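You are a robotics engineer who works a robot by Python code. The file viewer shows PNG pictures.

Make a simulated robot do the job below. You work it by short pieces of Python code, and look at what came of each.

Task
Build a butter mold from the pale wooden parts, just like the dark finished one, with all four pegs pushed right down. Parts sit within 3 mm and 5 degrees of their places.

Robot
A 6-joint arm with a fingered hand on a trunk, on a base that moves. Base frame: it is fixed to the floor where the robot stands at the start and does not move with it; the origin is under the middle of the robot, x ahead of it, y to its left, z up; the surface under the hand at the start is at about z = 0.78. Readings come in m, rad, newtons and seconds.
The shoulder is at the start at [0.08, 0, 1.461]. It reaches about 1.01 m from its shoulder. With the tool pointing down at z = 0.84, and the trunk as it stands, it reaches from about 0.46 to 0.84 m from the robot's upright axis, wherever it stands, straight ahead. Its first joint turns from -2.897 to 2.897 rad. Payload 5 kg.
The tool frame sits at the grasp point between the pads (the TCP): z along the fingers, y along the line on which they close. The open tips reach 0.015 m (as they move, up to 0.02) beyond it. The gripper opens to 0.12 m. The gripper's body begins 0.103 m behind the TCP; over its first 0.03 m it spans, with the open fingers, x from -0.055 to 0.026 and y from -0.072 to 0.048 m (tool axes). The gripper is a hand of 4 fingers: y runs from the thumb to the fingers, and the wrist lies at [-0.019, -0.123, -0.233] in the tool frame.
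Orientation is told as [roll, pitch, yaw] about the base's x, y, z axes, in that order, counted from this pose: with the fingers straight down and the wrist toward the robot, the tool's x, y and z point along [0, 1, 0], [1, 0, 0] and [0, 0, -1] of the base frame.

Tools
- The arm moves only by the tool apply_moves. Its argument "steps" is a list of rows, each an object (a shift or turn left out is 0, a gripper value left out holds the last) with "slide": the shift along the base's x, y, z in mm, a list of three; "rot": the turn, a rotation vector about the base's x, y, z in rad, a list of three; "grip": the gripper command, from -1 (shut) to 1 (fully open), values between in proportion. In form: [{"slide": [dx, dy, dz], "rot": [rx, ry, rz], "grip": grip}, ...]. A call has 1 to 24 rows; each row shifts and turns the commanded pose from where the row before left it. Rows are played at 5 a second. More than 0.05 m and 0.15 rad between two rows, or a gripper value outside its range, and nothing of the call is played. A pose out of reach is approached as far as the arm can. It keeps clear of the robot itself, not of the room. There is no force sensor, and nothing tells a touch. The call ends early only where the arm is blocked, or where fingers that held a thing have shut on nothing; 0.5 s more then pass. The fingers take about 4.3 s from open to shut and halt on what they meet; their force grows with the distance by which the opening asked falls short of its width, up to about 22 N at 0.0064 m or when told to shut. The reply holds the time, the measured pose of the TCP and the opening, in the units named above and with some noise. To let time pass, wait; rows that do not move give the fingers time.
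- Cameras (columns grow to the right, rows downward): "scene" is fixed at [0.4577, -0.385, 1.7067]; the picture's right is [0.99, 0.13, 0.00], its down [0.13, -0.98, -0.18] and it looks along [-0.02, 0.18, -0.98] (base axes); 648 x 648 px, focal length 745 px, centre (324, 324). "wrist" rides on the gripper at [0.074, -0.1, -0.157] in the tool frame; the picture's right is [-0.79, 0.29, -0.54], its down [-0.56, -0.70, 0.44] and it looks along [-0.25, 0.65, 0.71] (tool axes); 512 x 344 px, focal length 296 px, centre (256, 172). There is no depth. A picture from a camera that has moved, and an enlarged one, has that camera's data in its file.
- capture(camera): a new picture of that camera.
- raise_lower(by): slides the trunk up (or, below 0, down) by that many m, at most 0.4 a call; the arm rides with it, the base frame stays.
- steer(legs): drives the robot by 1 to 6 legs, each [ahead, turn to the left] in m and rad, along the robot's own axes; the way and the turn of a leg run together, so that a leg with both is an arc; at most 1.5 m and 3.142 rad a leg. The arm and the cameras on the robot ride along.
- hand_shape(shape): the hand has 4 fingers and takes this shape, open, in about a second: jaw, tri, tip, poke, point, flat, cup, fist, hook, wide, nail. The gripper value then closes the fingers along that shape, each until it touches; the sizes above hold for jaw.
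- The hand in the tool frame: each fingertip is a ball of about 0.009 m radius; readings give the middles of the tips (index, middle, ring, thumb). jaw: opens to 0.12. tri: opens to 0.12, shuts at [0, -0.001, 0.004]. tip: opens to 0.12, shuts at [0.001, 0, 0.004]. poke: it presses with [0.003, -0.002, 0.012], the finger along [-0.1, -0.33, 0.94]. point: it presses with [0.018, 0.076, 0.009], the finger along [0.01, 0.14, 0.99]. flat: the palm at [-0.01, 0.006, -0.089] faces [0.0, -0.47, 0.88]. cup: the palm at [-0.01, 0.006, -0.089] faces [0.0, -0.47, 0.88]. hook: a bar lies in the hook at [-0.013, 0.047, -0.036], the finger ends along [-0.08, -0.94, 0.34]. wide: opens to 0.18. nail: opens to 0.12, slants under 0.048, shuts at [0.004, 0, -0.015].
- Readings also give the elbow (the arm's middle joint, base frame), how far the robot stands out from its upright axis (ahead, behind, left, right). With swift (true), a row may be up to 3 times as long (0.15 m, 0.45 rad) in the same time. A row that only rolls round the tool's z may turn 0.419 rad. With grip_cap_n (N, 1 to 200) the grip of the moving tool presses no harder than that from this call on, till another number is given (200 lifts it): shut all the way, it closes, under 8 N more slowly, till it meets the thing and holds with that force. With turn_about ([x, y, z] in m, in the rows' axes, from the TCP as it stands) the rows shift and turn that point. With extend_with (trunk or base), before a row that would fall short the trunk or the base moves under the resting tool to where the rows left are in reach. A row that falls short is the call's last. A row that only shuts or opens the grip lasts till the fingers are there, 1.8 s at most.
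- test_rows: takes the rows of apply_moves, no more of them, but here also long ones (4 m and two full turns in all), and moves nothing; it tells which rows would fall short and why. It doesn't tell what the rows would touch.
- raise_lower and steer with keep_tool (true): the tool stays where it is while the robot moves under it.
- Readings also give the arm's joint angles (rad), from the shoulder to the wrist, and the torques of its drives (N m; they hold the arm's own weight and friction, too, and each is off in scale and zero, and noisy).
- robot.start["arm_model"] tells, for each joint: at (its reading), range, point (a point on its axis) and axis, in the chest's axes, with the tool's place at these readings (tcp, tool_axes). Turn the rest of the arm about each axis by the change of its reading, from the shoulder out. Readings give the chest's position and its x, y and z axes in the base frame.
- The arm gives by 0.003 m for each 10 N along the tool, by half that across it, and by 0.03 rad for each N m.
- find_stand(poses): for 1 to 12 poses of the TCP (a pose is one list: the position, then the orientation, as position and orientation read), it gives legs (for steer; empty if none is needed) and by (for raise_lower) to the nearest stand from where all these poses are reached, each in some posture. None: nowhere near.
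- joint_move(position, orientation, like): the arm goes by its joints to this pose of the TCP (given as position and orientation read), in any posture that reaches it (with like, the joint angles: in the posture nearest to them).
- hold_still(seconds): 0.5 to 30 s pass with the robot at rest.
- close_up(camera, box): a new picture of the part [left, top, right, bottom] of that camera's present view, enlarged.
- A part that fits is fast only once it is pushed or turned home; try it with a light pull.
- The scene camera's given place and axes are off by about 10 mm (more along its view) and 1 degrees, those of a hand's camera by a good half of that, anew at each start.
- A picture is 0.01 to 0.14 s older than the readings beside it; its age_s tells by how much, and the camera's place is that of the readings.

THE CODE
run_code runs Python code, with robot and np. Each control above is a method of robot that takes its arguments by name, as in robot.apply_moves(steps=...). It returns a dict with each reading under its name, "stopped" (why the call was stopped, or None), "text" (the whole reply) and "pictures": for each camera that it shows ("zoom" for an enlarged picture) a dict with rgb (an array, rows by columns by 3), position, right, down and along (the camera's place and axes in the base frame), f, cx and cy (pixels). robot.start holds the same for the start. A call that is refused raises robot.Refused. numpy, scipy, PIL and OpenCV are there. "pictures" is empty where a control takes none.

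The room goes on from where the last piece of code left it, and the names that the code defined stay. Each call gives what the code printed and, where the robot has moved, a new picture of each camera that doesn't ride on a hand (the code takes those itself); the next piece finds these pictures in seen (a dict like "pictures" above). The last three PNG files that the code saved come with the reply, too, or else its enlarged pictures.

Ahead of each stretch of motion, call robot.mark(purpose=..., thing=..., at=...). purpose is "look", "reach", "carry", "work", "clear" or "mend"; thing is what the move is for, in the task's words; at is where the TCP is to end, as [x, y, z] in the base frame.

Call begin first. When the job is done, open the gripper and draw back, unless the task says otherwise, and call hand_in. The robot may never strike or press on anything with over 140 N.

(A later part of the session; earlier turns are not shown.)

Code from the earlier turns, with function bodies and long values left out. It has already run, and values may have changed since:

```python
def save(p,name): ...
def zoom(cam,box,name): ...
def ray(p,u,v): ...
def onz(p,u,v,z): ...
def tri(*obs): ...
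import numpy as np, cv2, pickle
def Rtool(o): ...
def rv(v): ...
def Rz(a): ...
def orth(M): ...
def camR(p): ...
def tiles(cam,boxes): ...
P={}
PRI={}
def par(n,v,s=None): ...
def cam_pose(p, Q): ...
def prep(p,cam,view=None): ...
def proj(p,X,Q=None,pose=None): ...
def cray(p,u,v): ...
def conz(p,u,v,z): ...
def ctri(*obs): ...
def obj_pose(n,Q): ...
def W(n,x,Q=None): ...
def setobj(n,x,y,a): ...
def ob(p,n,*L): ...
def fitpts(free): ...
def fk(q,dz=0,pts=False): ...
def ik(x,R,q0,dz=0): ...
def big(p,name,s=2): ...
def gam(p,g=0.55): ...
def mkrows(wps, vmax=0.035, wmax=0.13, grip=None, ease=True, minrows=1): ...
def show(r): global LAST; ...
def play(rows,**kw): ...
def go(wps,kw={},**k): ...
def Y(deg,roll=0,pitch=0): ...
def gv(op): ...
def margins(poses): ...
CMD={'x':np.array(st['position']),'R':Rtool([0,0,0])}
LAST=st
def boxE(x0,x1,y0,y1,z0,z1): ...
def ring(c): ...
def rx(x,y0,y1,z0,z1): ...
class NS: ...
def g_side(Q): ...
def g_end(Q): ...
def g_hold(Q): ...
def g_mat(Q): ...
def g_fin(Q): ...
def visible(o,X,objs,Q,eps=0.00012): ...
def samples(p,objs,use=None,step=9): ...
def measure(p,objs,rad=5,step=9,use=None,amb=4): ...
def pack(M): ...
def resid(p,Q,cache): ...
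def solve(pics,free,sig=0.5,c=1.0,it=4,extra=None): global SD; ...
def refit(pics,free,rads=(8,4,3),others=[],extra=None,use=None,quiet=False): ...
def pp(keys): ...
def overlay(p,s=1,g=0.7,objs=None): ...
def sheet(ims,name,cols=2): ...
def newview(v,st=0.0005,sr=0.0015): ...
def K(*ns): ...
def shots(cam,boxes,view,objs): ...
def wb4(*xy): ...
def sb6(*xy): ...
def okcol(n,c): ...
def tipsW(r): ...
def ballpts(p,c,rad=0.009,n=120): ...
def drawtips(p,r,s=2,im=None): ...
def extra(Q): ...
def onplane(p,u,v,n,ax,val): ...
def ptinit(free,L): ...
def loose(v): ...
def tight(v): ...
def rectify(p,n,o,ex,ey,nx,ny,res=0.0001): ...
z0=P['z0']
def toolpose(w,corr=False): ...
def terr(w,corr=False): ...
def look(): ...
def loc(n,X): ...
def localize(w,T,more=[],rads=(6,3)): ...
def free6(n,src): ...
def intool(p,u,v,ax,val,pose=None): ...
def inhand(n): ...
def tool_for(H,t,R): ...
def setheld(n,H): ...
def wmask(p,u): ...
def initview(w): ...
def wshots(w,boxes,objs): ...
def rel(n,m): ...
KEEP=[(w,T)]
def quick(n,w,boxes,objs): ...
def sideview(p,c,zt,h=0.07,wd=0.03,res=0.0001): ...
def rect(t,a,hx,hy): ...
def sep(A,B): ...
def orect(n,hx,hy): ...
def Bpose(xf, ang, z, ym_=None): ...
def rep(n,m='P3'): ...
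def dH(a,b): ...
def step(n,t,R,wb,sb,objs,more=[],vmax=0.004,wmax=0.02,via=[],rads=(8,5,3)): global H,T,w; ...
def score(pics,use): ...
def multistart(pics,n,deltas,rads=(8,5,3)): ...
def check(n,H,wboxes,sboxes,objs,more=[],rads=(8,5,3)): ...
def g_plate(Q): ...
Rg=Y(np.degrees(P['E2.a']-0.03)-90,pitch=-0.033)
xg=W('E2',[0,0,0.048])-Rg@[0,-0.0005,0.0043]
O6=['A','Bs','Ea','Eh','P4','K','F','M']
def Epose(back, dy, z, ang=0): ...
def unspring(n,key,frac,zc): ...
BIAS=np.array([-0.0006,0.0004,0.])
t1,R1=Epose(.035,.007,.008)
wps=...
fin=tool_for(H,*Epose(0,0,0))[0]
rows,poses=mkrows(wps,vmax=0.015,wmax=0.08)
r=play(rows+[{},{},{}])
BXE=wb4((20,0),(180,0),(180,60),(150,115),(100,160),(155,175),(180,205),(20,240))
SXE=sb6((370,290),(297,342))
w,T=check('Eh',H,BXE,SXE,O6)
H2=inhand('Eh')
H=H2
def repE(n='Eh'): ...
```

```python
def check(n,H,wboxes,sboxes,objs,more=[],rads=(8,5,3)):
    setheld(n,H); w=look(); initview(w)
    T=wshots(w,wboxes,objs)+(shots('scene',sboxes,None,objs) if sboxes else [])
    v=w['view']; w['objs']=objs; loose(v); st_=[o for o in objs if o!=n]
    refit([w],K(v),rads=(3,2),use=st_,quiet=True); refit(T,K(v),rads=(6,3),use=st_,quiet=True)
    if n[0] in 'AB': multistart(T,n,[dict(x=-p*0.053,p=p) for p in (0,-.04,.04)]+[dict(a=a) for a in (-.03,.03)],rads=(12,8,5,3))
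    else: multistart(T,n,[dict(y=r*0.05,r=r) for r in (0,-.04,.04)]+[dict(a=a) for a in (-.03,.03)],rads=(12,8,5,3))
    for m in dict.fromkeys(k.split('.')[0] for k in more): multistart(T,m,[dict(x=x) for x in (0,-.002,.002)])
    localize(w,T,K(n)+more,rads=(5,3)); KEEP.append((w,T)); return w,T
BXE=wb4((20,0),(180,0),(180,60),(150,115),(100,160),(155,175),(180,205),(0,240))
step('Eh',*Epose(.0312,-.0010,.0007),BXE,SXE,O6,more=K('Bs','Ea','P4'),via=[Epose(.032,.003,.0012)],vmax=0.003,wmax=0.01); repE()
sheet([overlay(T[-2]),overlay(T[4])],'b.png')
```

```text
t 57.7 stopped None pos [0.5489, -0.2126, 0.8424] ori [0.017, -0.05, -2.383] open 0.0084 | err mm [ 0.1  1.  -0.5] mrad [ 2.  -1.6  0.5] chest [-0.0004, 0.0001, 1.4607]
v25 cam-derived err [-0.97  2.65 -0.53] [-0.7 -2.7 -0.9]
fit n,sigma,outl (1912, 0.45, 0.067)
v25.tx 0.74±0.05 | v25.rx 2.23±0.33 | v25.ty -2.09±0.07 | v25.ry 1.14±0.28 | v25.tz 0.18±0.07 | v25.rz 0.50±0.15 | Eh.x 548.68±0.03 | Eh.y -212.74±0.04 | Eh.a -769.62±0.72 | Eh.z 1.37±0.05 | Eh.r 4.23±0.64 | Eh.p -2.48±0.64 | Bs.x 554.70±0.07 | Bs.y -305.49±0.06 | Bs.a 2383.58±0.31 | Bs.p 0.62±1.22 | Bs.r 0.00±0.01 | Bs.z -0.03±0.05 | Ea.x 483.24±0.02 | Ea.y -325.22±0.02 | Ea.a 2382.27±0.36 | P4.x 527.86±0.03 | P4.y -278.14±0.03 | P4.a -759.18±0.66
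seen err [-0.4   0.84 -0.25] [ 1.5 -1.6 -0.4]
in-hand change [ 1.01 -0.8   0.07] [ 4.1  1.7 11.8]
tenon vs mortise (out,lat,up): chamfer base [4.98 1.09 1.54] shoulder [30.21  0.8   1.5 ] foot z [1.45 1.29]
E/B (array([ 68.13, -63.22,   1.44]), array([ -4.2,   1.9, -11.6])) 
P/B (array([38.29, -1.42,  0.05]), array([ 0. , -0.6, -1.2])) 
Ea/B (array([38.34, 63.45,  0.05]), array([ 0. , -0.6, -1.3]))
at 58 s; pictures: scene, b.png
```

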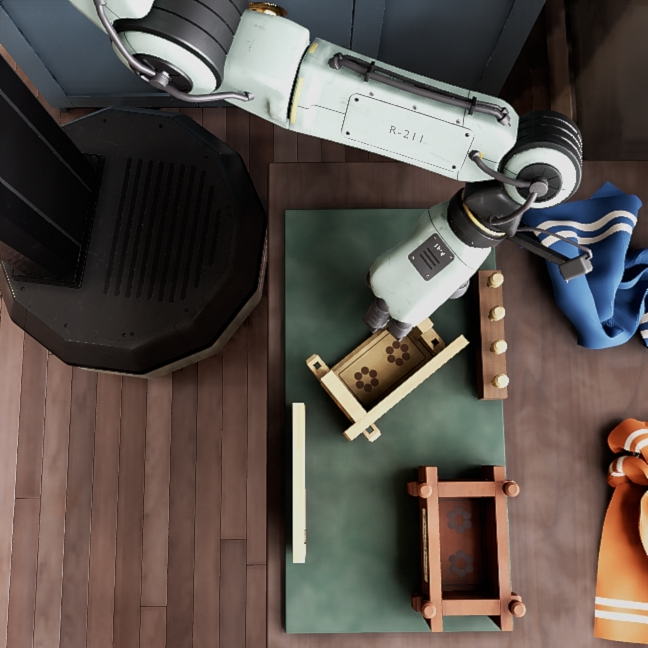

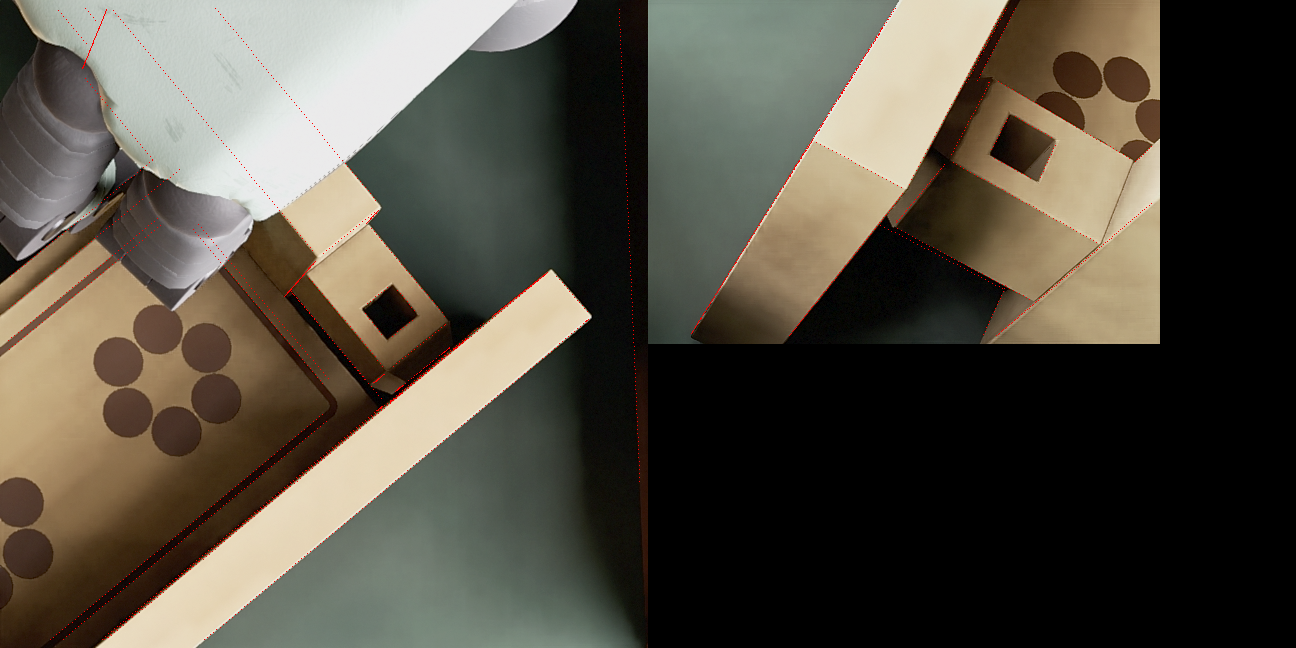

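```python
GRID=[dict(x=x,y=y) for x in (0,-.0015,.0015) for y in (0,-.0015,.0015)]
multistart(T,'P4',GRID,rads=(5,3)); localize(w,T,K('Eh','Bs','Ea','P4'),rads=(4,3)); H=inhand('Eh'); repE()
robot.mark(purpose='work',thing='second pale end piece',at=[float(a) for a in fin])
step('Eh',*Epose(.0272,0,.0002),BXE,SXE,O6,more=K('Bs','Ea','P4'),via=[Epose(.0295,0,.0003)],vmax=0.0015,wmax=0.01); repE()
sheet([overlay(T[-2]),overlay(T[4])],'b.png')
```

```text
fit n,sigma,outl (2054, 0.46, 0.059)
v25.tx 0.74±0.05 | v25.rx 2.27±0.33 | v25.ty -2.09±0.06 | v25.ry 0.92±0.29 | v25.tz 0.23±0.08 | v25.rz 0.39±0.15 | Eh.x 548.72±0.04 | Eh.y -212.73±0.04 | Eh.a -769.59±0.70 | Eh.z 1.36±0.05 | Eh.r 4.73±0.64 | Eh.p -2.61±0.65 | Bs.x 554.70±0.07 | Bs.y -305.50±0.06 | Bs.a 2383.53±0.31 | Bs.p 0.76±1.25 | Bs.r 0.00±0.01 | Bs.z -0.03±0.05 | Ea.x 483.24±0.02 | Ea.y -325.21±0.02 | Ea.a 2382.30±0.36 | P4.x 526.74±0.02 | P4.y -279.33±0.02 | P4.a -759.59±0.63
seen err [-0.36  0.86 -0.23] [ 1.5 -1.8 -0.5]
tenon vs mortise (out,lat,up): chamfer base [4.97 1.07 1.55] shoulder [30.21  0.78  1.5 ] foot z [1.44 1.28]
E/B (array([ 68.13, -63.25,   1.44]), array([ -4.7,   1.9, -11.5])) 
P/B (array([38.3 ,  0.22,  0.06]), array([ 0. , -0.8, -1.5])) 
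Ea/B (array([38.34, 63.45,  0.06]), array([ 0. , -0.8, -1.2]))
t 59.0 stopped None pos [0.5501, -0.213, 0.8427] ori [0.013, -0.057, -2.374] open 0.0084 | err mm [-1.3  2.4  0.2] mrad [ 1.6  1.1 -2.3] chest [-0.0005, 0.0001, 1.4607]
v26 cam-derived err [-1.36  2.13 -0.04] [ 1.5  2.3 -2.5]
fit n,sigma,outl (2137, 0.45, 0.082)
v26.tx 0.45±0.05 | v26.rx 0.20±0.33 | v26.ty -0.94±0.06 | v26.ry -0.15±0.28 | v26.tz 0.06±0.07 | v26.rz -0.85±0.15 | Eh.x 549.94±0.04 | Eh.y -214.26±0.05 | Eh.a -767.16±0.88 | Eh.z 1.23±0.06 | Eh.r -10.24±0.66 | Eh.p 5.98±0.68 | Bs.x 554.69±0.03 | Bs.y -305.50±0.03 | Bs.a 2383.70±0.30 | Bs.p 0.57±0.60 | Bs.r 0.00±0.01 | Bs.z -0.05±0.05 | Ea.x 483.23±0.02 | Ea.y -325.21±0.02 | Ea.a 2382.32±0.36 | P4.x 526.74±0.02 | P4.y -279.33±0.02 | P4.a -759.24±0.69
seen err [-0.91  1.33 -0.  ] [ 1.7  2.2 -3.3]
in-hand change [-0.97  0.56 -0.25] [-10.6  -6.1   8.6]
tenon vs mortise (out,lat,up): chamfer base [2.68 0.63 0.95] shoulder [27.91  0.4   1.11] foot z [1.04 1.42]
E/B (array([ 66.16, -63.  ,   1.33]), array([10.2, -6.6, -9.3])) 
P/B (array([38.28,  0.2 ,  0.08]), array([ 0. , -0.6, -1.4])) 
Ea/B (array([38.35, 63.43,  0.08]), array([ 0. , -0.6, -1.4]))
at 59 s; pictures: scene, b.png
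```

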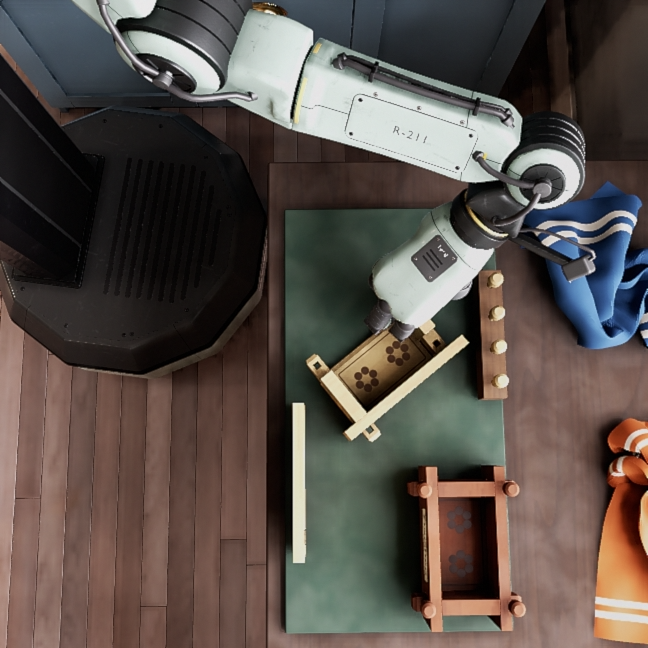

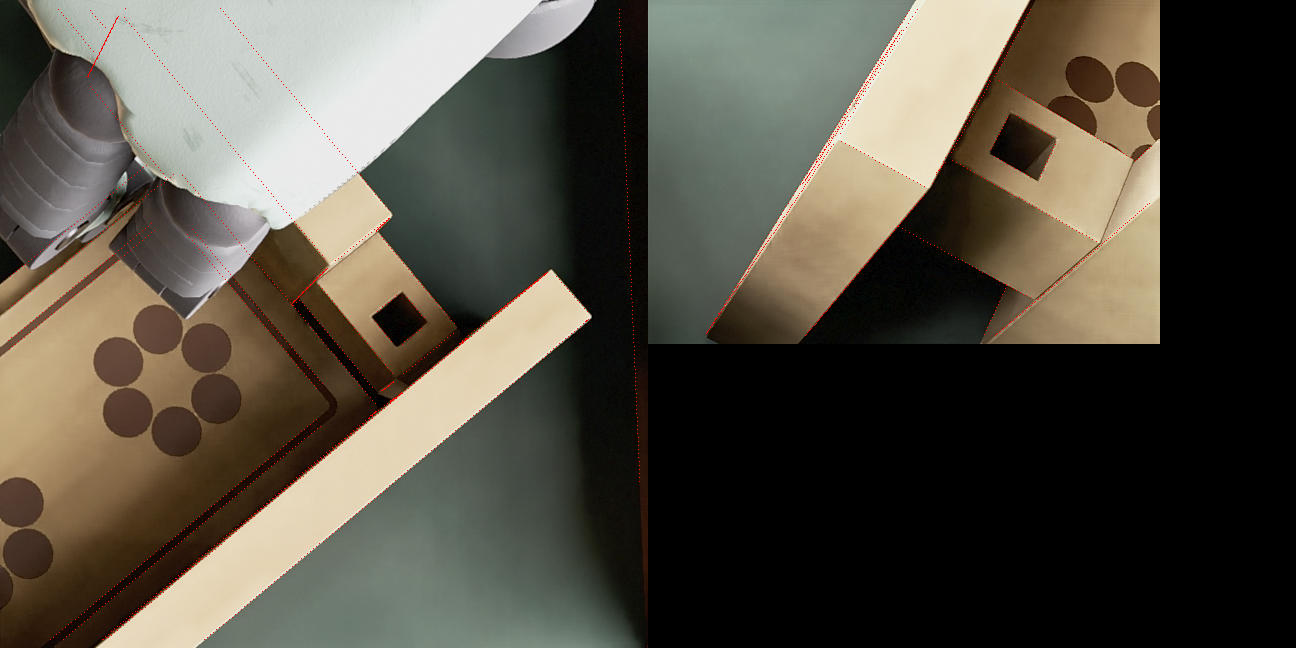

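```python
z0=P['z0']
step('Eh',*Epose(.0255,0,.00015),BXE,SXE,O6,more=K('Bs'),vmax=0.0012,wmax=0.01); repE()
sheet([overlay(T[4])],'b.png')
```

```text
t 60.5 stopped None pos [0.5519, -0.2153, 0.8426] ori [0.018, -0.051, -2.368] open 0.0084 | err mm [-1.2  1.7  1.2] mrad [-1.1  4.8 -5.3] chest [-0.0005, 0.0001, 1.4607]
v27 cam-derived err [0.12 2.22 0.29] [ 0.2  4.4 -1.2]
fit n,sigma,outl (2066, 0.43, 0.093)
v27.tx -0.66±0.05 | v27.rx -0.42±0.34 | v27.ty -1.41±0.07 | v27.ry 0.50±0.28 | v27.tz -0.17±0.07 | v27.rz -2.61±0.15 | Eh.x 552.36±0.04 | Eh.y -216.09±0.05 | Eh.a -760.08±0.94 | Eh.z 0.35±0.06 | Eh.r -3.57±0.67 | Eh.p 0.18±0.78 | Bs.x 554.68±0.03 | Bs.y -305.51±0.03 | Bs.a 2383.55±0.29 | Bs.p 0.43±0.57 | Bs.r 0.00±0.01 | Bs.z -0.05±0.05
seen err [-0.68  1.08  0.19] [-0.2  4.9 -3.8]
in-hand change [ 0.36  0.15 -0.18] [-3.6 -0.2  2.1]
tenon vs mortise (out,lat,up): chamfer base [-0.1   0.12  0.39] shoulder [25.13  0.07  0.41] foot z [0.34 0.35]
E/B (array([ 63.16, -63.35,   0.43]), array([ 3.6, -0.6, -2. ])) 
P/B (array([38.28,  0.19,  0.07]), array([ 0. , -0.4, -1.2])) 
Ea/B (array([38.34, 63.42,  0.07]), array([ 0. , -0.4, -1.2]))
at 60 s; pictures: scene, b.png
```

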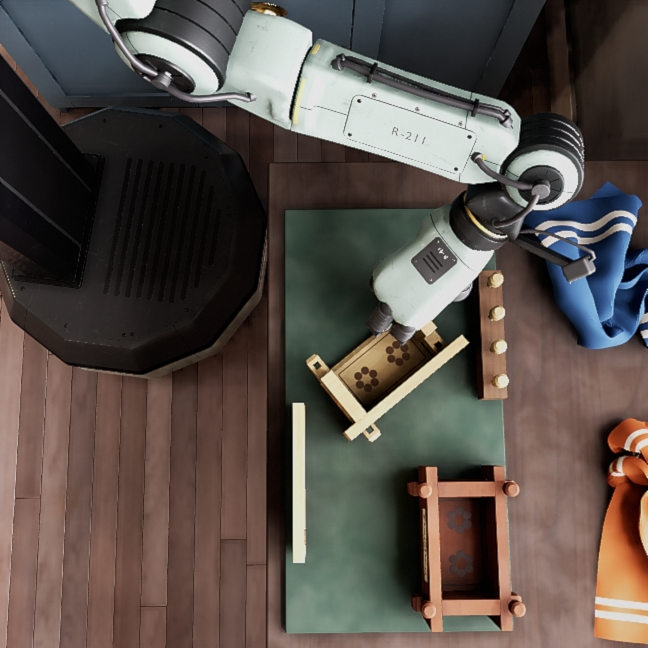

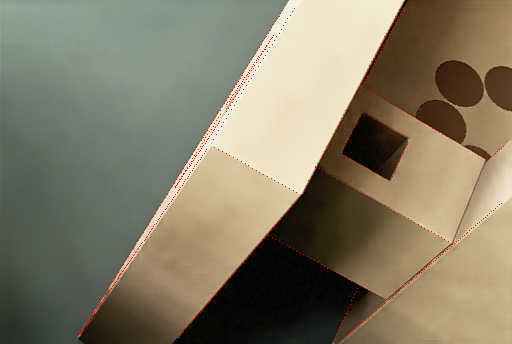

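```python
BXE=wb4((20,0),(190,0),(190,60),(160,115),(115,160),(160,175),(180,205),(0,240))
step('Eh',*Epose(.018,0,.00015),BXE,SXE,O6,more=K('Bs'),via=[Epose(.024,0,.00015)],vmax=0.002,wmax=0.01); repE()
sheet([overlay(T[4])],'b.png')
```

```text
t 61.9 stopped None pos [0.557, -0.2218, 0.8424] ori [0.023, -0.044, -2.358] open 0.0085 | err mm [-1.3  0.1  1.2] mrad [-2.2 -1.2  2.9] chest [-0.0006, 0.0001, 1.4607]
v28 cam-derived err [-0.77  1.73  0.32] [-3.2 -1.6  3. ]
fit n,sigma,outl (2058, 0.46, 0.108)
v28.tx 1.04±0.05 | v28.rx 1.54±0.36 | v28.ty -1.47±0.07 | v28.ry 0.73±0.28 | v28.tz -0.43±0.07 | v28.rz -0.70±0.15 | Eh.x 558.59±0.06 | Eh.y -221.80±0.07 | Eh.a -747.24±1.25 | Eh.z -0.35±0.07 | Eh.r -3.89±0.68 | Eh.p -11.65±1.29 | Bs.x 554.82±0.03 | Bs.y -305.44±0.03 | Bs.a 2382.79±0.25 | Bs.p -0.27±0.56 | Bs.r 0.00±0.01 | Bs.z -0.05±0.05
seen err [ 0.13  0.58 -0.05] [-1.6 -0.9  2.3]
in-hand change [ 1.28 -0.06  0.53] [ -3.2  12.2 -10.4]
tenon vs mortise (out,lat,up): chamfer base [-7.96 -0.61  0.36] shoulder [17.27 -0.32  0.06] foot z [ 0.02 -0.73]
E/B (array([ 54.81, -63.29,  -0.32]), array([ 3.8, 11.9, 11.6])) 
P/B (array([38.34,  0.37,  0.04]), array([-0. ,  0.3, -0.4])) 
Ea/B (array([38.34, 63.6 ,  0.04]), array([-0. ,  0.3, -0.5]))
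at 62 s; pictures: scene, b.png
```

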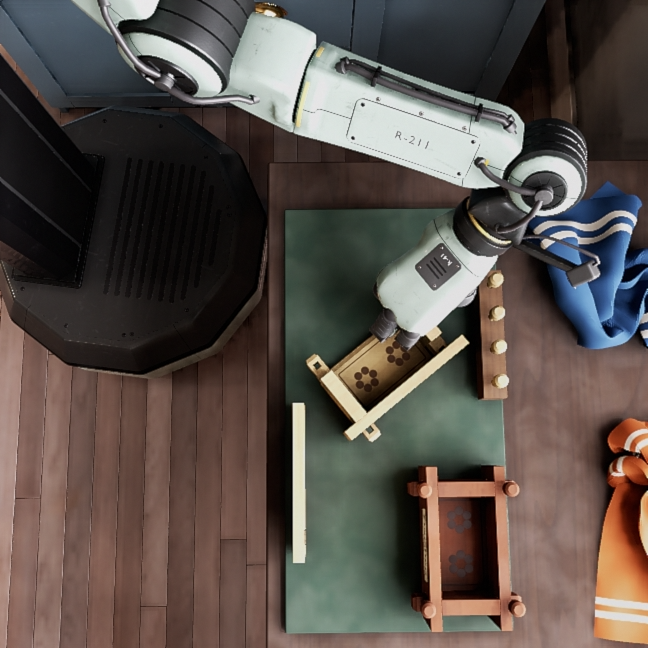

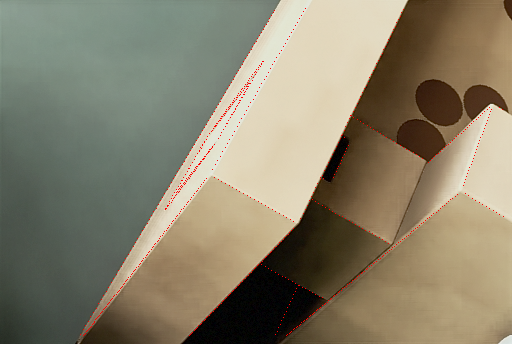

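```python
T2=wshots(w,[[175,180,261,238],[180,225,266,283],[235,190,321,248]],O6)+shots('scene',sb6((360,245)),None,O6)
print(multistart(T+T2,'Eh',[dict(),dict(p=.012,z=.0004,x=-.0006)],rads=(4,3,2))); repE()
sheet([overlay(p,g=.5) for p in T2[:3]+[T[5]]],'a.png'); sheet([overlay(p) for p in [T2[3],T[-2]]],'b.png')
```

```text
407.9460522763568
tenon vs mortise (out,lat,up): chamfer base [-7.97 -0.59  0.41] shoulder [17.26 -0.31  0.06] foot z [ 0.02 -0.84]
E/B (array([ 54.72, -63.3 ,  -0.38]), array([ 4.2, 13.8, 10.9])) 
P/B (array([38.34,  0.37,  0.04]), array([-0. ,  0.3, -0.4])) 
Ea/B (array([38.34, 63.6 ,  0.04]), array([-0. ,  0.3, -0.5]))
at 62 s; pictures: a.png, b.png
```

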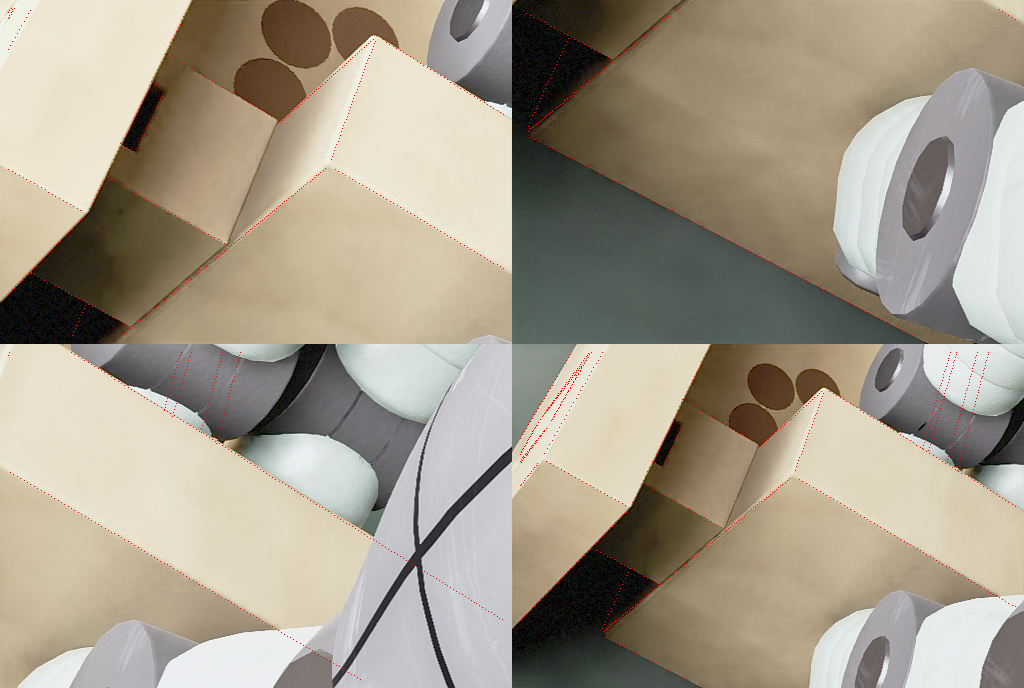

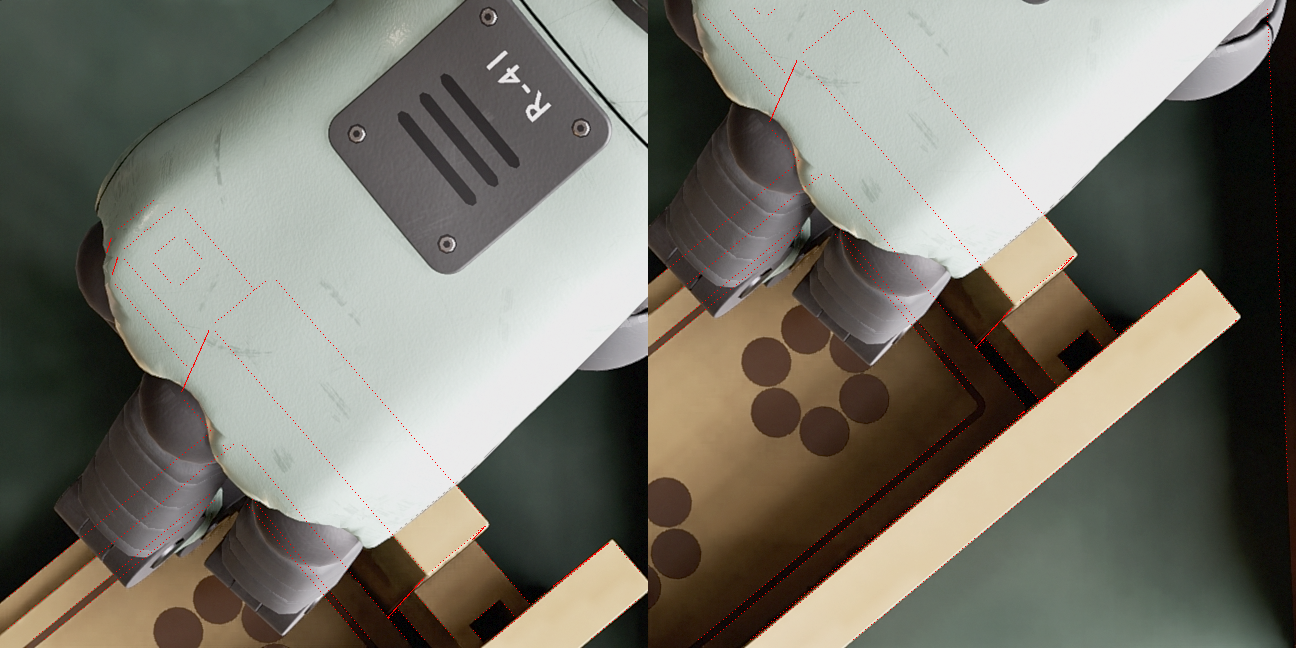

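```python
PRI['Eh.p']=(0,0.0003)
refit(T+T2,K('Eh'),rads=(4,3),use=['Eh']); repE(); H=inhand('Eh')
BXE=wb4((30,0),(200,0),(200,60),(170,115),(125,160),(165,175),(180,205),(10,240))
step('Eh',*Epose(.0001,0,.00025),BXE,SXE,O6,more=K('Bs','Ea','P4'),via=[Epose(.016,0,.00025)],vmax=0.0025,wmax=0.01); repE()
sheet([overlay(T[4]),overlay(T[5])],'b.png')
```

```text
fit n,sigma,outl (576, 0.5, 0.13)
tenon vs mortise (out,lat,up): chamfer base [-7.89 -0.4   0.07] shoulder [17.34 -0.31  0.06] foot z [0.02 0.  ]
E/B (array([ 55.32, -63.49,   0.05]), array([5. , 0.5, 3.6])) 
P/B (array([38.34,  0.37,  0.04]), array([-0. ,  0.3, -0.4])) 
Ea/B (array([38.34, 63.6 ,  0.04]), array([-0. ,  0.3, -0.5]))
t 64.2 stopped None pos [0.5701, -0.2326, 0.8413] ori [0.014, -0.039, -2.366] open 0.0086 | err mm [-0.5  1.4 -0.2] mrad [ 4.   4.9 -1.8] chest [-0.0007, 0.0002, 1.4607]
v29 cam-derived err [-0.6   1.71 -1.08] [ 2.2  3.7 -1.5]
fit n,sigma,outl (2082, 0.6, 0.11)
v29.tx -0.44±0.06 | v29.rx 1.43±0.39 | v29.ty -1.16±0.07 | v29.ry 0.12±0.35 | v29.tz 0.81±0.08 | v29.rz -1.72±0.15 | Eh.x 569.45±0.04 | Eh.y -232.71±0.05 | Eh.a -750.13±0.73 | Eh.z 0.05±0.05 | Eh.r -4.07±0.77 | Eh.p 0.21±0.29 | Bs.x 554.77±0.04 | Bs.y -305.39±0.03 | Bs.a 2383.13±0.24 | Bs.p -0.11±0.62 | Bs.r 0.00±0.01 | Bs.z -0.04±0.04 | Ea.x 483.24±0.02 | Ea.y -325.23±0.02 | Ea.a 2382.17±0.36 | P4.x 526.65±0.03 | P4.y -279.48±0.03 | P4.a -760.07±0.92
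seen err [-1.1   0.99 -0.29] [ 3.7  3.8 -3.2]
in-hand change [-1.3   0.68  0.2 ] [-3.9  0.3 -8.7]
tenon vs mortise (out,lat,up): chamfer base [-23.9    0.     0.08] shoulder [1.33 0.21 0.08] foot z [0.04 0.06]
E/B (array([ 39.33, -62.85,   0.09]), array([ 4.1, -0.1,  8.3])) 
P/B (array([38.23,  0.54,  0.04]), array([-0. ,  0.1, -1.6])) 
Ea/B (array([38.28, 63.61,  0.04]), array([-0. ,  0.1, -1. ]))
at 64 s; pictures: scene, b.png
```

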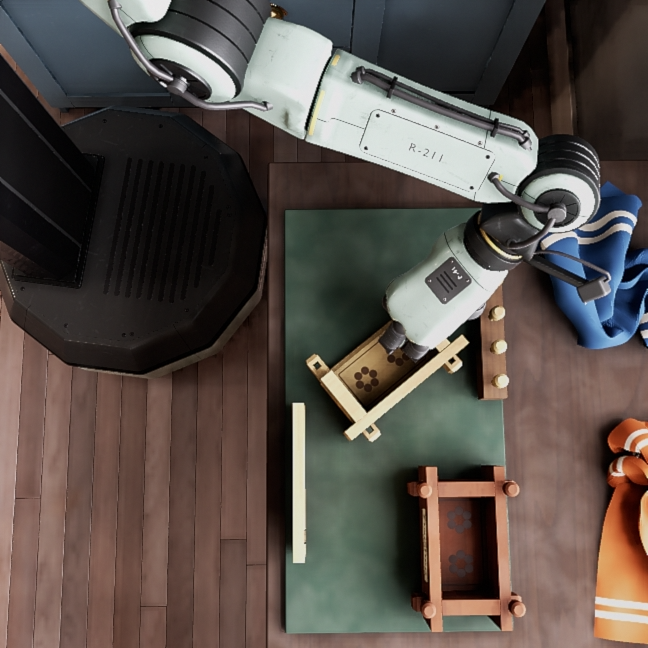

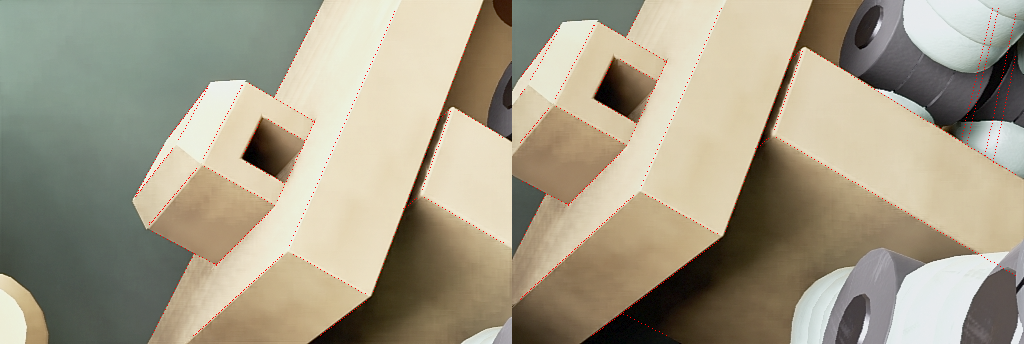

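```python
rows,_=mkrows([tool_for(H,*Epose(0,0,.0001))],vmax=0.0007); play(rows)
x0=CMD['x'].copy(); Rc=CMD['R'].copy()
robot.mark(purpose='clear',thing='second pale end piece',at=[float(a) for a in x0+[0,0,0.038]])
r=play([{'grip':gv(0.03)}])
BIAS=np.array([-0.0009,0.0,-0.0002])
yawA=np.degrees(P['A.a']-2*np.pi-0.035); Rg=Y(yawA,pitch=-0.03); xg=W('A',[0,0,0.050])-Rg@[0,-0.0008,0.0043]; print(yawA,xg)
rows,poses=mkrows([(x0+[0,0,0.038],Rc),([0.515,-0.335,0.886],Y(-148,pitch=-0.02)),(xg-BIAS+[0,0,0.038],Rg)],vmax=0.028,wmax=0.1); print(margins(poses)); print(robot.test_rows(steps=rows)['text'])
```

```text
t 64.8 stopped None pos [0.572, -0.2338, 0.8414] ori [0.019, -0.034, -2.368] open 0.0086 | err mm [ 0.2  0.8 -0.1] mrad [1.1 0.8 4.7] chest [-0.0007, 0.0002, 1.4607]
t 66.3 stopped None pos [0.5721, -0.2339, 0.8413] ori [0.019, -0.034, -2.366] open 0.0297 | err mm [ 0.3  0.7 -0.2] mrad [1.1 0.8 6.7] chest [-0.0006, 0.0001, 1.4607]
-174.17307483672602 [ 0.4435 -0.427   0.8442]
[0.13, 0.06, 0.05, 0.05, 0.05, 0.05, 0.05, 0.04, 0.04, 0.04, 0.04, 0.05]
every row is in reach
fingertips at the last pose, as now bent (base frame): [[0.421, -0.439, 0.878], [0.419, -0.417, 0.878], [0.451, -0.392, 0.949], [0.47, -0.423, 0.878]]
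at 66 s; pictures: scene
```

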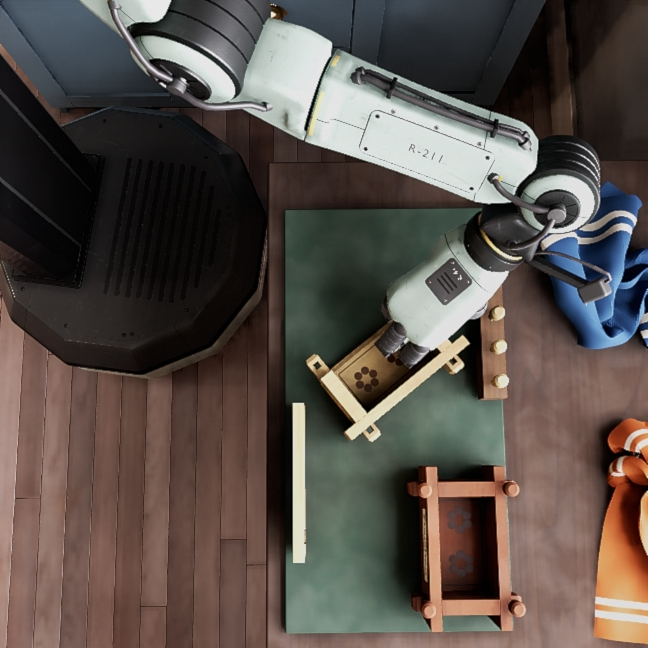

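```python
robot.mark(purpose='reach',thing='second pale long side',at=[float(a) for a in xg])
r=play(rows+[{},{}])
setobj('Eb',P['Eh.x']+.0009,P['Eh.y']-.0009,P['Eh.a']-.008); O7=['A','Bs','Ea','Eb','P4','K','F','M']
w=look(); initview(w); sheet([drawtips(w,LAST,2,overlay(w,2,objs=O7))],'a.png')
```

```text
t 69.2 stopped None pos [0.4435, -0.4253, 0.8821] ori [-0.002, -0.027, -3.039] open 0.0297 | err mm [-0.9  1.7 -0.3] mrad [ 2.3 -2.8  0.8] chest [-0.0007, 0.0002, 1.4607]
v30 cam-derived err [-0.56  2.31  2.  ] [ 3.1 -2.2  1.1]
at 69 s; pictures: scene, a.png
```

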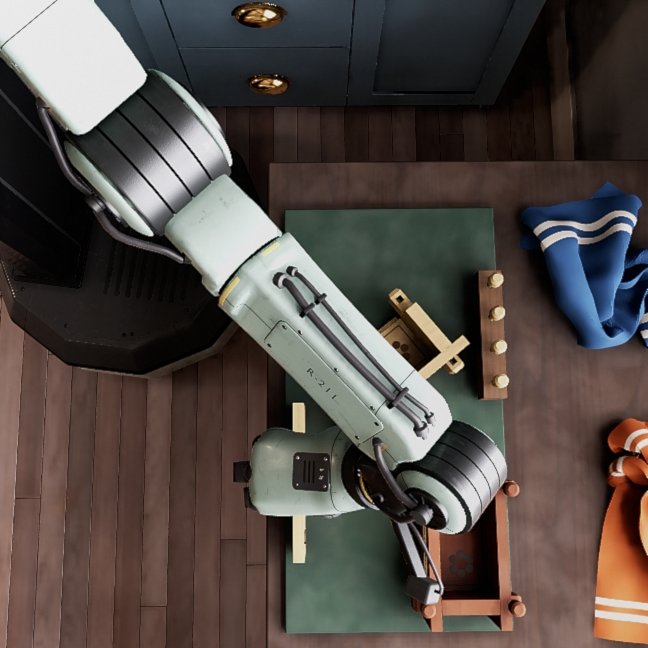

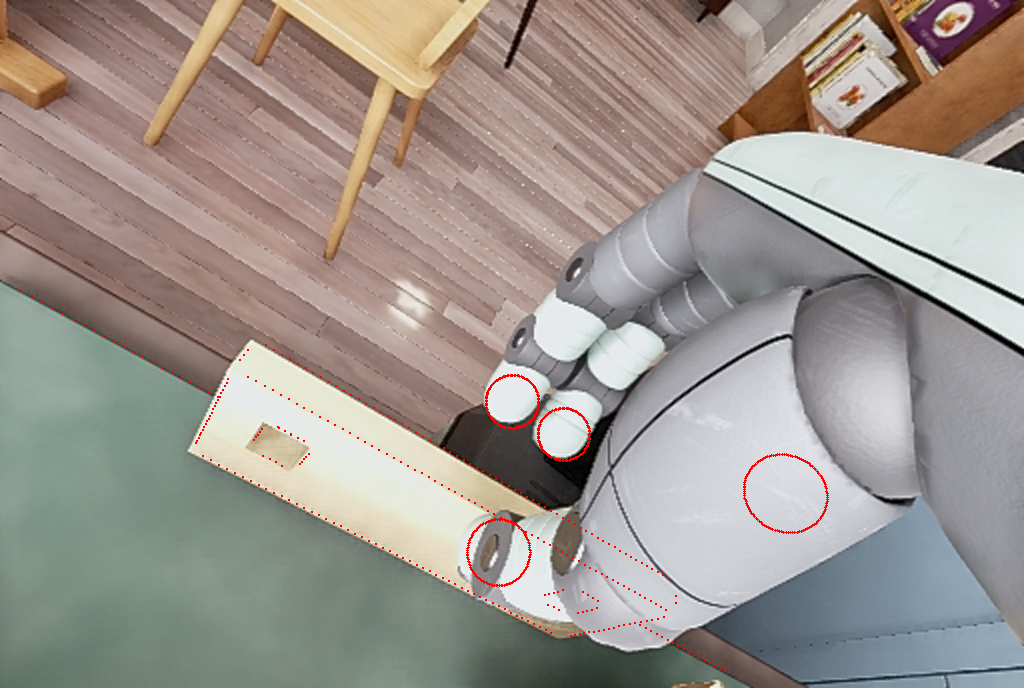

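```python
T=wshots(w,wb4((80,160),(130,200),(215,250),(0,120)),O7)
TS=shots('scene',sb6((375,278)),None,O7)
localize(w,T,rads=(12,8,4,3)); refit(TS,K('Eb'),use=['Eb']); print(rel('Eb','Bs'))
x,R=toolpose(w,True); tp=loc('A',np.array(LAST['fingertips'])@R.T+x)*1000; print(tp)
e=terr(w,True)[0]
assert np.abs(e).max()<0.004
BIAS=e.copy()
r=go([(xg-BIAS,Rg)],vmax=0.014,grip=gv(0.025))
r=play([{'grip':-1},{},{},{}],grip_cap_n=10); print(r['fingertips'])
free6('Ah','A'); O8=['Ah','Bs','Ea','Eb','P4','K','F','M']
H=inhand('Ah'); w=look(); initview(w)
T=wshots(w,wb4((95,130),(110,185),(170,225),(280,258)),O8)+shots('scene',sb6((250,385),(250,470)),None,O8)
multistart(T,'Ah',[dict(x=-p*0.053,p=p) for p in (0,-.03,.03)]+[dict(a=a) for a in (-.02,.02)],rads=(12,8,5,3)); print(rel('Ah','A'))
sheet([overlay(w,2,objs=O8)],'a.png')
```

```text
fit n,sigma,outl (406, 0.29, 0.0)
v30.tx -0.86±0.17 | v30.rx -1.23±1.10 | v30.ty -1.09±0.27 | v30.ry 1.97±0.53 | v30.tz -2.13±0.20 | v30.rz -0.54±0.53
seen err [-1.69  1.1   0.02] [ 1.9 -0.2  0.6]
fit n,sigma,outl (212, 0.41, 0.061)
(array([ 37.36, -64.07,   0.04]), array([0. , 0.1, 4.9]))
[[ 25.715    9.0403  87.9287]
 [ 24.9312 -13.0443  88.7688]
 [-10.6027 -34.7079 158.2128]
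 [-24.4855  -0.738   88.376 ]]
t 70.5 stopped None pos [0.4439, -0.4272, 0.8436] ori [-0.001, -0.027, -3.039] open 0.0264 | err mm [-1.3  0.9 -0.6] mrad [ 1.3 -2.9  0.9] chest [-0.0005, 0.0, 1.4607]
t 72.7 stopped None pos [0.4441, -0.4268, 0.8433] ori [-0.002, -0.027, -3.039] open 0.0079 | err mm [-1.1  1.3 -0.9] mrad [ 2.3 -2.8  0.8] chest [-0.0006, -0.0001, 1.4607]
[[0.0114, 0.0113, 0.0049], [-0.0119, 0.0119, 0.0056], [-0.0322, -0.0068, -0.0751], [-0.0001, -0.0153, 0.0032]]
v31 cam-derived err [0.32 2.85 0.44] [ 1.1 -1.8  0.8]
(array([-0.32, -0.54,  1.04]), array([  1.5,  -7.8, -29.8]))
at 73 s; pictures: scene, a.png
```

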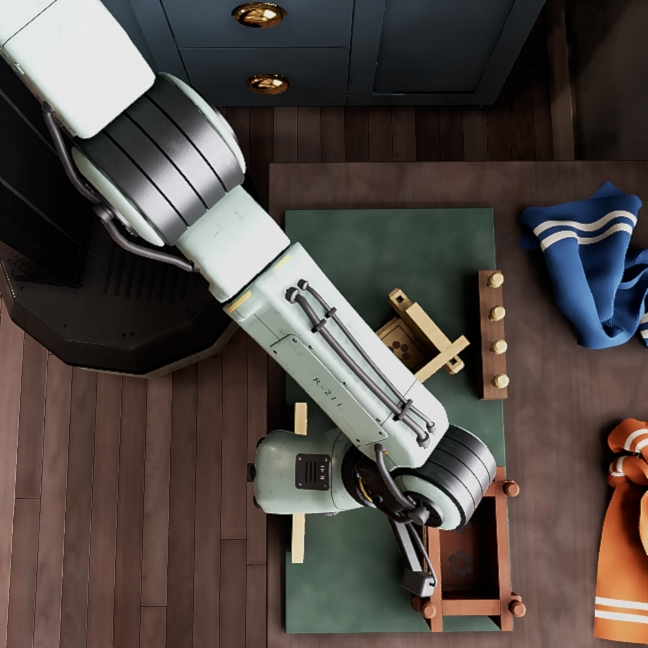

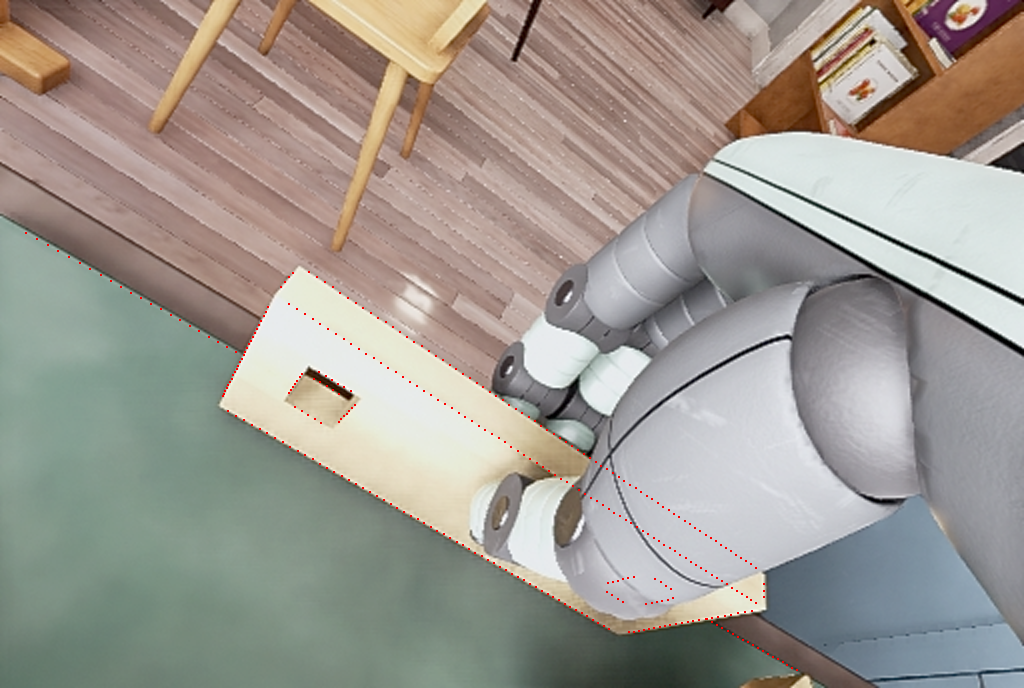

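```python
H=inhand('Ah'); aA=P['Ah.a']
refit(TS,K('Eb')+['Bs.x','Bs.y'],use=['Eb','Bs']); print(rel('Eb','Bs'))
def Apose(back,z,dy=0,ang=0):
    return W('Bs',[2*P['Ts']+2*P['Le']+back,dy,0])*[1,1,0]+[0,0,z0+z],Rz(P['Bs.a']+np.pi+ang)
wps=[tool_for(H,[0.4445,-0.4265,z0+0.022],Rz(aA+0.05))]
BIAS=np.array([-0.0008,0.0006,-0.0001])
wps+=[tool_for(H,[0.446,-0.415,z0+0.072],Rz(aA+0.55)),tool_for(H,[0.456,-0.34,z0+0.088],Rz(aA+1.25)),tool_for(H,[0.468,-0.24,z0+0.083],Rz(aA+2.1)),tool_for(H,*Apose(.043,0.055)),tool_for(H,*Apose(.038,0.009))]
rows,poses=mkrows(wps,vmax=0.02,wmax=0.13); print(len(rows),margins(poses))
for x,R in poses:
    t=x+BIAS+R@H[0];Ro=R@H[1];a=np.arctan2(Ro[1,0],Ro[0,0]);rb=rect(t,a,.006,.0882)
    print(round((t[2]-z0)*1000),'tall',min(sep(rb,orect('Bs',.006,.088)),sep(rb,orect('Ea',.032,.008)),sep(rb,orect('Eb',.032,.008))),'tenons',min(sep(rb,orect('Ea',.0613,.008)),sep(rb,orect('Eb',.0613,.008))),'fin',sep(rb,orect('F',.0613,.088)),end=' | ')
print(robot.test_rows(steps=rows[:24])['text'])
```

```text
fit n,sigma,outl (253, 0.42, 0.051)
(array([ 38.22, -63.69,   0.04]), array([0. , 0.1, 4.9]))
23 [0.16, 0.09, 0.05, 0.05, 0.07, 0.1, 0.13, 0.17, 0.2, 0.24, 0.28, 0.33, 0.38, 0.42, 0.47, 0.52, 0.53, 0.5, 0.5, 0.53, 0.58, 0.64, 0.67]
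10 tall 31.3 tenons 31.3 fin 120.4 | 30 tall 35.7 tenons 35.7 fin 115.5 | 46 tall 42.9 tenons 42.9 fin 104.5 | 58 tall 50.3 tenons 50.3 fin 93.4 | 67 tall 59.8 tenons 57.8 fin 82.8 | 73 tall 59.1 tenons 65.0 fin 72.5 | 78 tall 52.6 tenons 68.5 fin 61.8 | 82 tall 38.8 tenons 52.6 fin 50.8 | 85 tall 20.4 tenons 31.8 fin 40.0 | 87 tall -0.7 tenons 8.2 fin 32.0 | 88 tall -22.3 tenons -16.0 fin 34.4 | 88 tall -26.9 tenons -39.3 fin 49.9 | 88 tall -24.7 tenons -44.7 fin 74.9 | 87 tall -8.9 tenons -31.4 fin 100.6 | 87 tall 6.2 tenons -18.5 fin 126.0 | 86 tall 10.4 tenons -6.9 fin 148.0 | 85 tall -2.4 tenons -4.8 fin 165.4 | 83 tall 13.7 tenons -15.5 fin 177.4 | 74 tall 32.5 tenons 3.3 fin 183.5 | 56 tall 41.9 tenons 12.6 fin 184.4 | 37 tall 40.8 tenons 11.5 fin 183.3 | 18 tall 38.6 tenons 9.3 fin 181.1 | 9 tall 36.9 tenons 7.6 fin 179.3 | every row is in reach
fingertips at the last pose, as now bent (base frame): [[0.491, -0.227, 0.848], [0.476, -0.244, 0.848], [0.446, -0.245, 0.928], [0.464, -0.217, 0.849]]
at 73 s; pictures: scene
```

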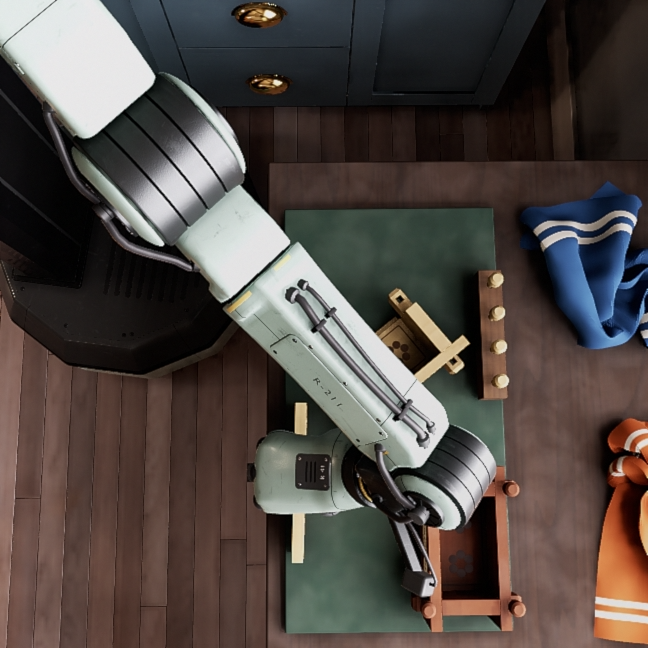

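```python
fin=tool_for(H,*Apose(0,0))[0]
robot.mark(purpose='carry',thing='second pale long side',at=[float(a) for a in fin])
r=play(rows+[{}]); show(robot.hold_still(seconds=0.5))
setheld('Ah',H); w=look(); initview(w); sheet([overlay(w,2,objs=O8)],'a.png')
```

```text
t 77.9 stopped None pos [0.4747, -0.225, 0.8523] ori [0.001, -0.02, -0.766] open 0.0083 | err mm [-0.5  3.4  0. ] mrad [ 3.5 -0.2 -2.3] chest [-0.0006, 0.0002, 1.4607]
t 78.4 stopped None pos [0.4748, -0.2251, 0.8525] ori [-0.001, -0.023, -0.764] open 0.0083 | err mm [-0.4  3.3  0.2] mrad [-0.1 -1.  -0.3] chest [-0.0006, 0.0001, 1.4607]
v32 cam-derived err [-0.13  0.28  0.31] [ 2.5 -0.6 -3.3]
at 78 s; pictures: scene, a.png
```

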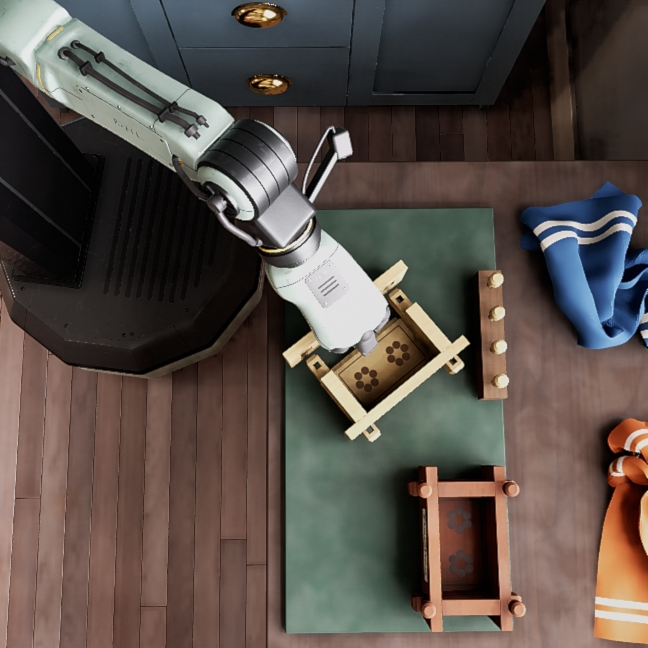

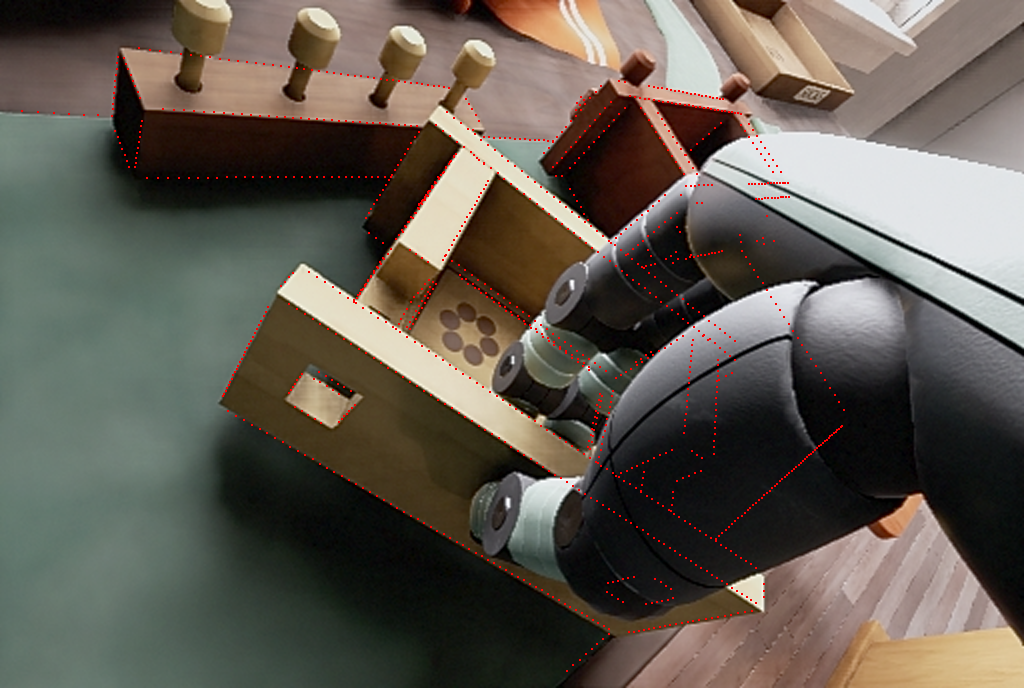

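```python
BXA=wb4((50,15),(170,45),(260,20),(170,105),(100,125),(110,185),(180,230),(275,255)); SXA=sb6((277,322),(355,253),(372,300),(305,355))
T=wshots(w,BXA,O8)+shots('scene',SXA,None,O8)
v=w['view']; w['objs']=O8; loose(v); refit(T,K(v),rads=(10,6,3),use=O8[1:])
multistart(T,'Ah',[dict(x=-p*0.053,p=p) for p in (0,-.03,.03)]+[dict(a=a) for a in (-.02,.02)],rads=(12,8,5,3))
multistart(T,'P4',GRID,rads=(5,3))
localize(w,T,K('Ah','Bs','Ea','Eb','P4'),rads=(6,4,3)); KEEP.append((w,T))
def repA(n='Ah'):
    for e,s,sx in (('Ea',-1,1),('Eb',1,-1)):
        m=np.array([P['Ts'],s*P['ym'],0.0381])
        print(e,'tenon vs mortise (out,lat,up): chamfer base',np.round((loc(n,W(e,[sx*P['xc'],0,0.0381]))-m)*1000,2),'shoulder',np.round((loc(n,W(e,[sx*P['Le'],0,0.0381]))-m)*1000,2))
    for o in (n,'Ea','Eb','P4'): print(o,'/B',rel(o,'Bs'))
repA(); H2=inhand('Ah'); dH(H2,H); H=H2
sheet([overlay(p) for p in T[-4:]],'a.png'); save(gam(T[-3]),'b.png')
```

```text
fit n,sigma,outl (2356, 0.56, 0.072)
fit n,sigma,outl (3042, 0.43, 0.023)
v32.tx -0.77±0.06 | v32.rx -0.32±0.19 | v32.ty 0.67±0.04 | v32.ry -2.64±0.30 | v32.tz -1.44±0.06 | v32.rz 1.68±0.13 | Ah.x 473.38±0.03 | Ah.y -226.37±0.03 | Ah.a -767.36±0.22 | Ah.z 8.16±0.05 | Ah.r 9.82±0.46 | Ah.p 5.70±0.46 | Bs.x 555.16±0.12 | Bs.y -305.29±0.10 | Bs.a 2378.16±0.32 | Bs.p -4.72±2.18 | Bs.r 0.00±0.01 | Bs.z -0.15±0.04 | Ea.x 483.26±0.02 | Ea.y -325.26±0.02 | Ea.a 2382.18±0.29 | Eb.x 571.70±0.02 | Eb.y -233.19±0.02 | Eb.a -753.18±0.30 | P4.x 526.81±0.02 | P4.y -279.32±0.02 | P4.a -759.81±0.45
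seen err [-0.28  0.94 -1.03] [ 2.2 -3.2 -1.6]
Ea tenon vs mortise (out,lat,up): chamfer base [12.35 -0.99 -7.42] shoulder [37.59 -0.79 -7.28]
Eb tenon vs mortise (out,lat,up): chamfer base [12.1  -0.66 -8.67] shoulder [37.33 -0.3  -8.53]
Ah /B (array([113.69,  -0.48,   7.77]), array([-9.8, -1. , -3.9]))
Ea /B (array([38.14, 64.14, -0.03]), array([0. , 4.7, 4. ]))
Eb /B (array([ 37.9 , -63.53,  -0.03]), array([ 0. ,  4.7, 10.2]))
P4 /B (array([38.44,  0.83, -0.03]), array([0. , 4.7, 3.6]))
in-hand change [ 0.99 -0.32  0.83] [5.7 9.6 9.1]
at 78 s; pictures: a.png, b.png
```

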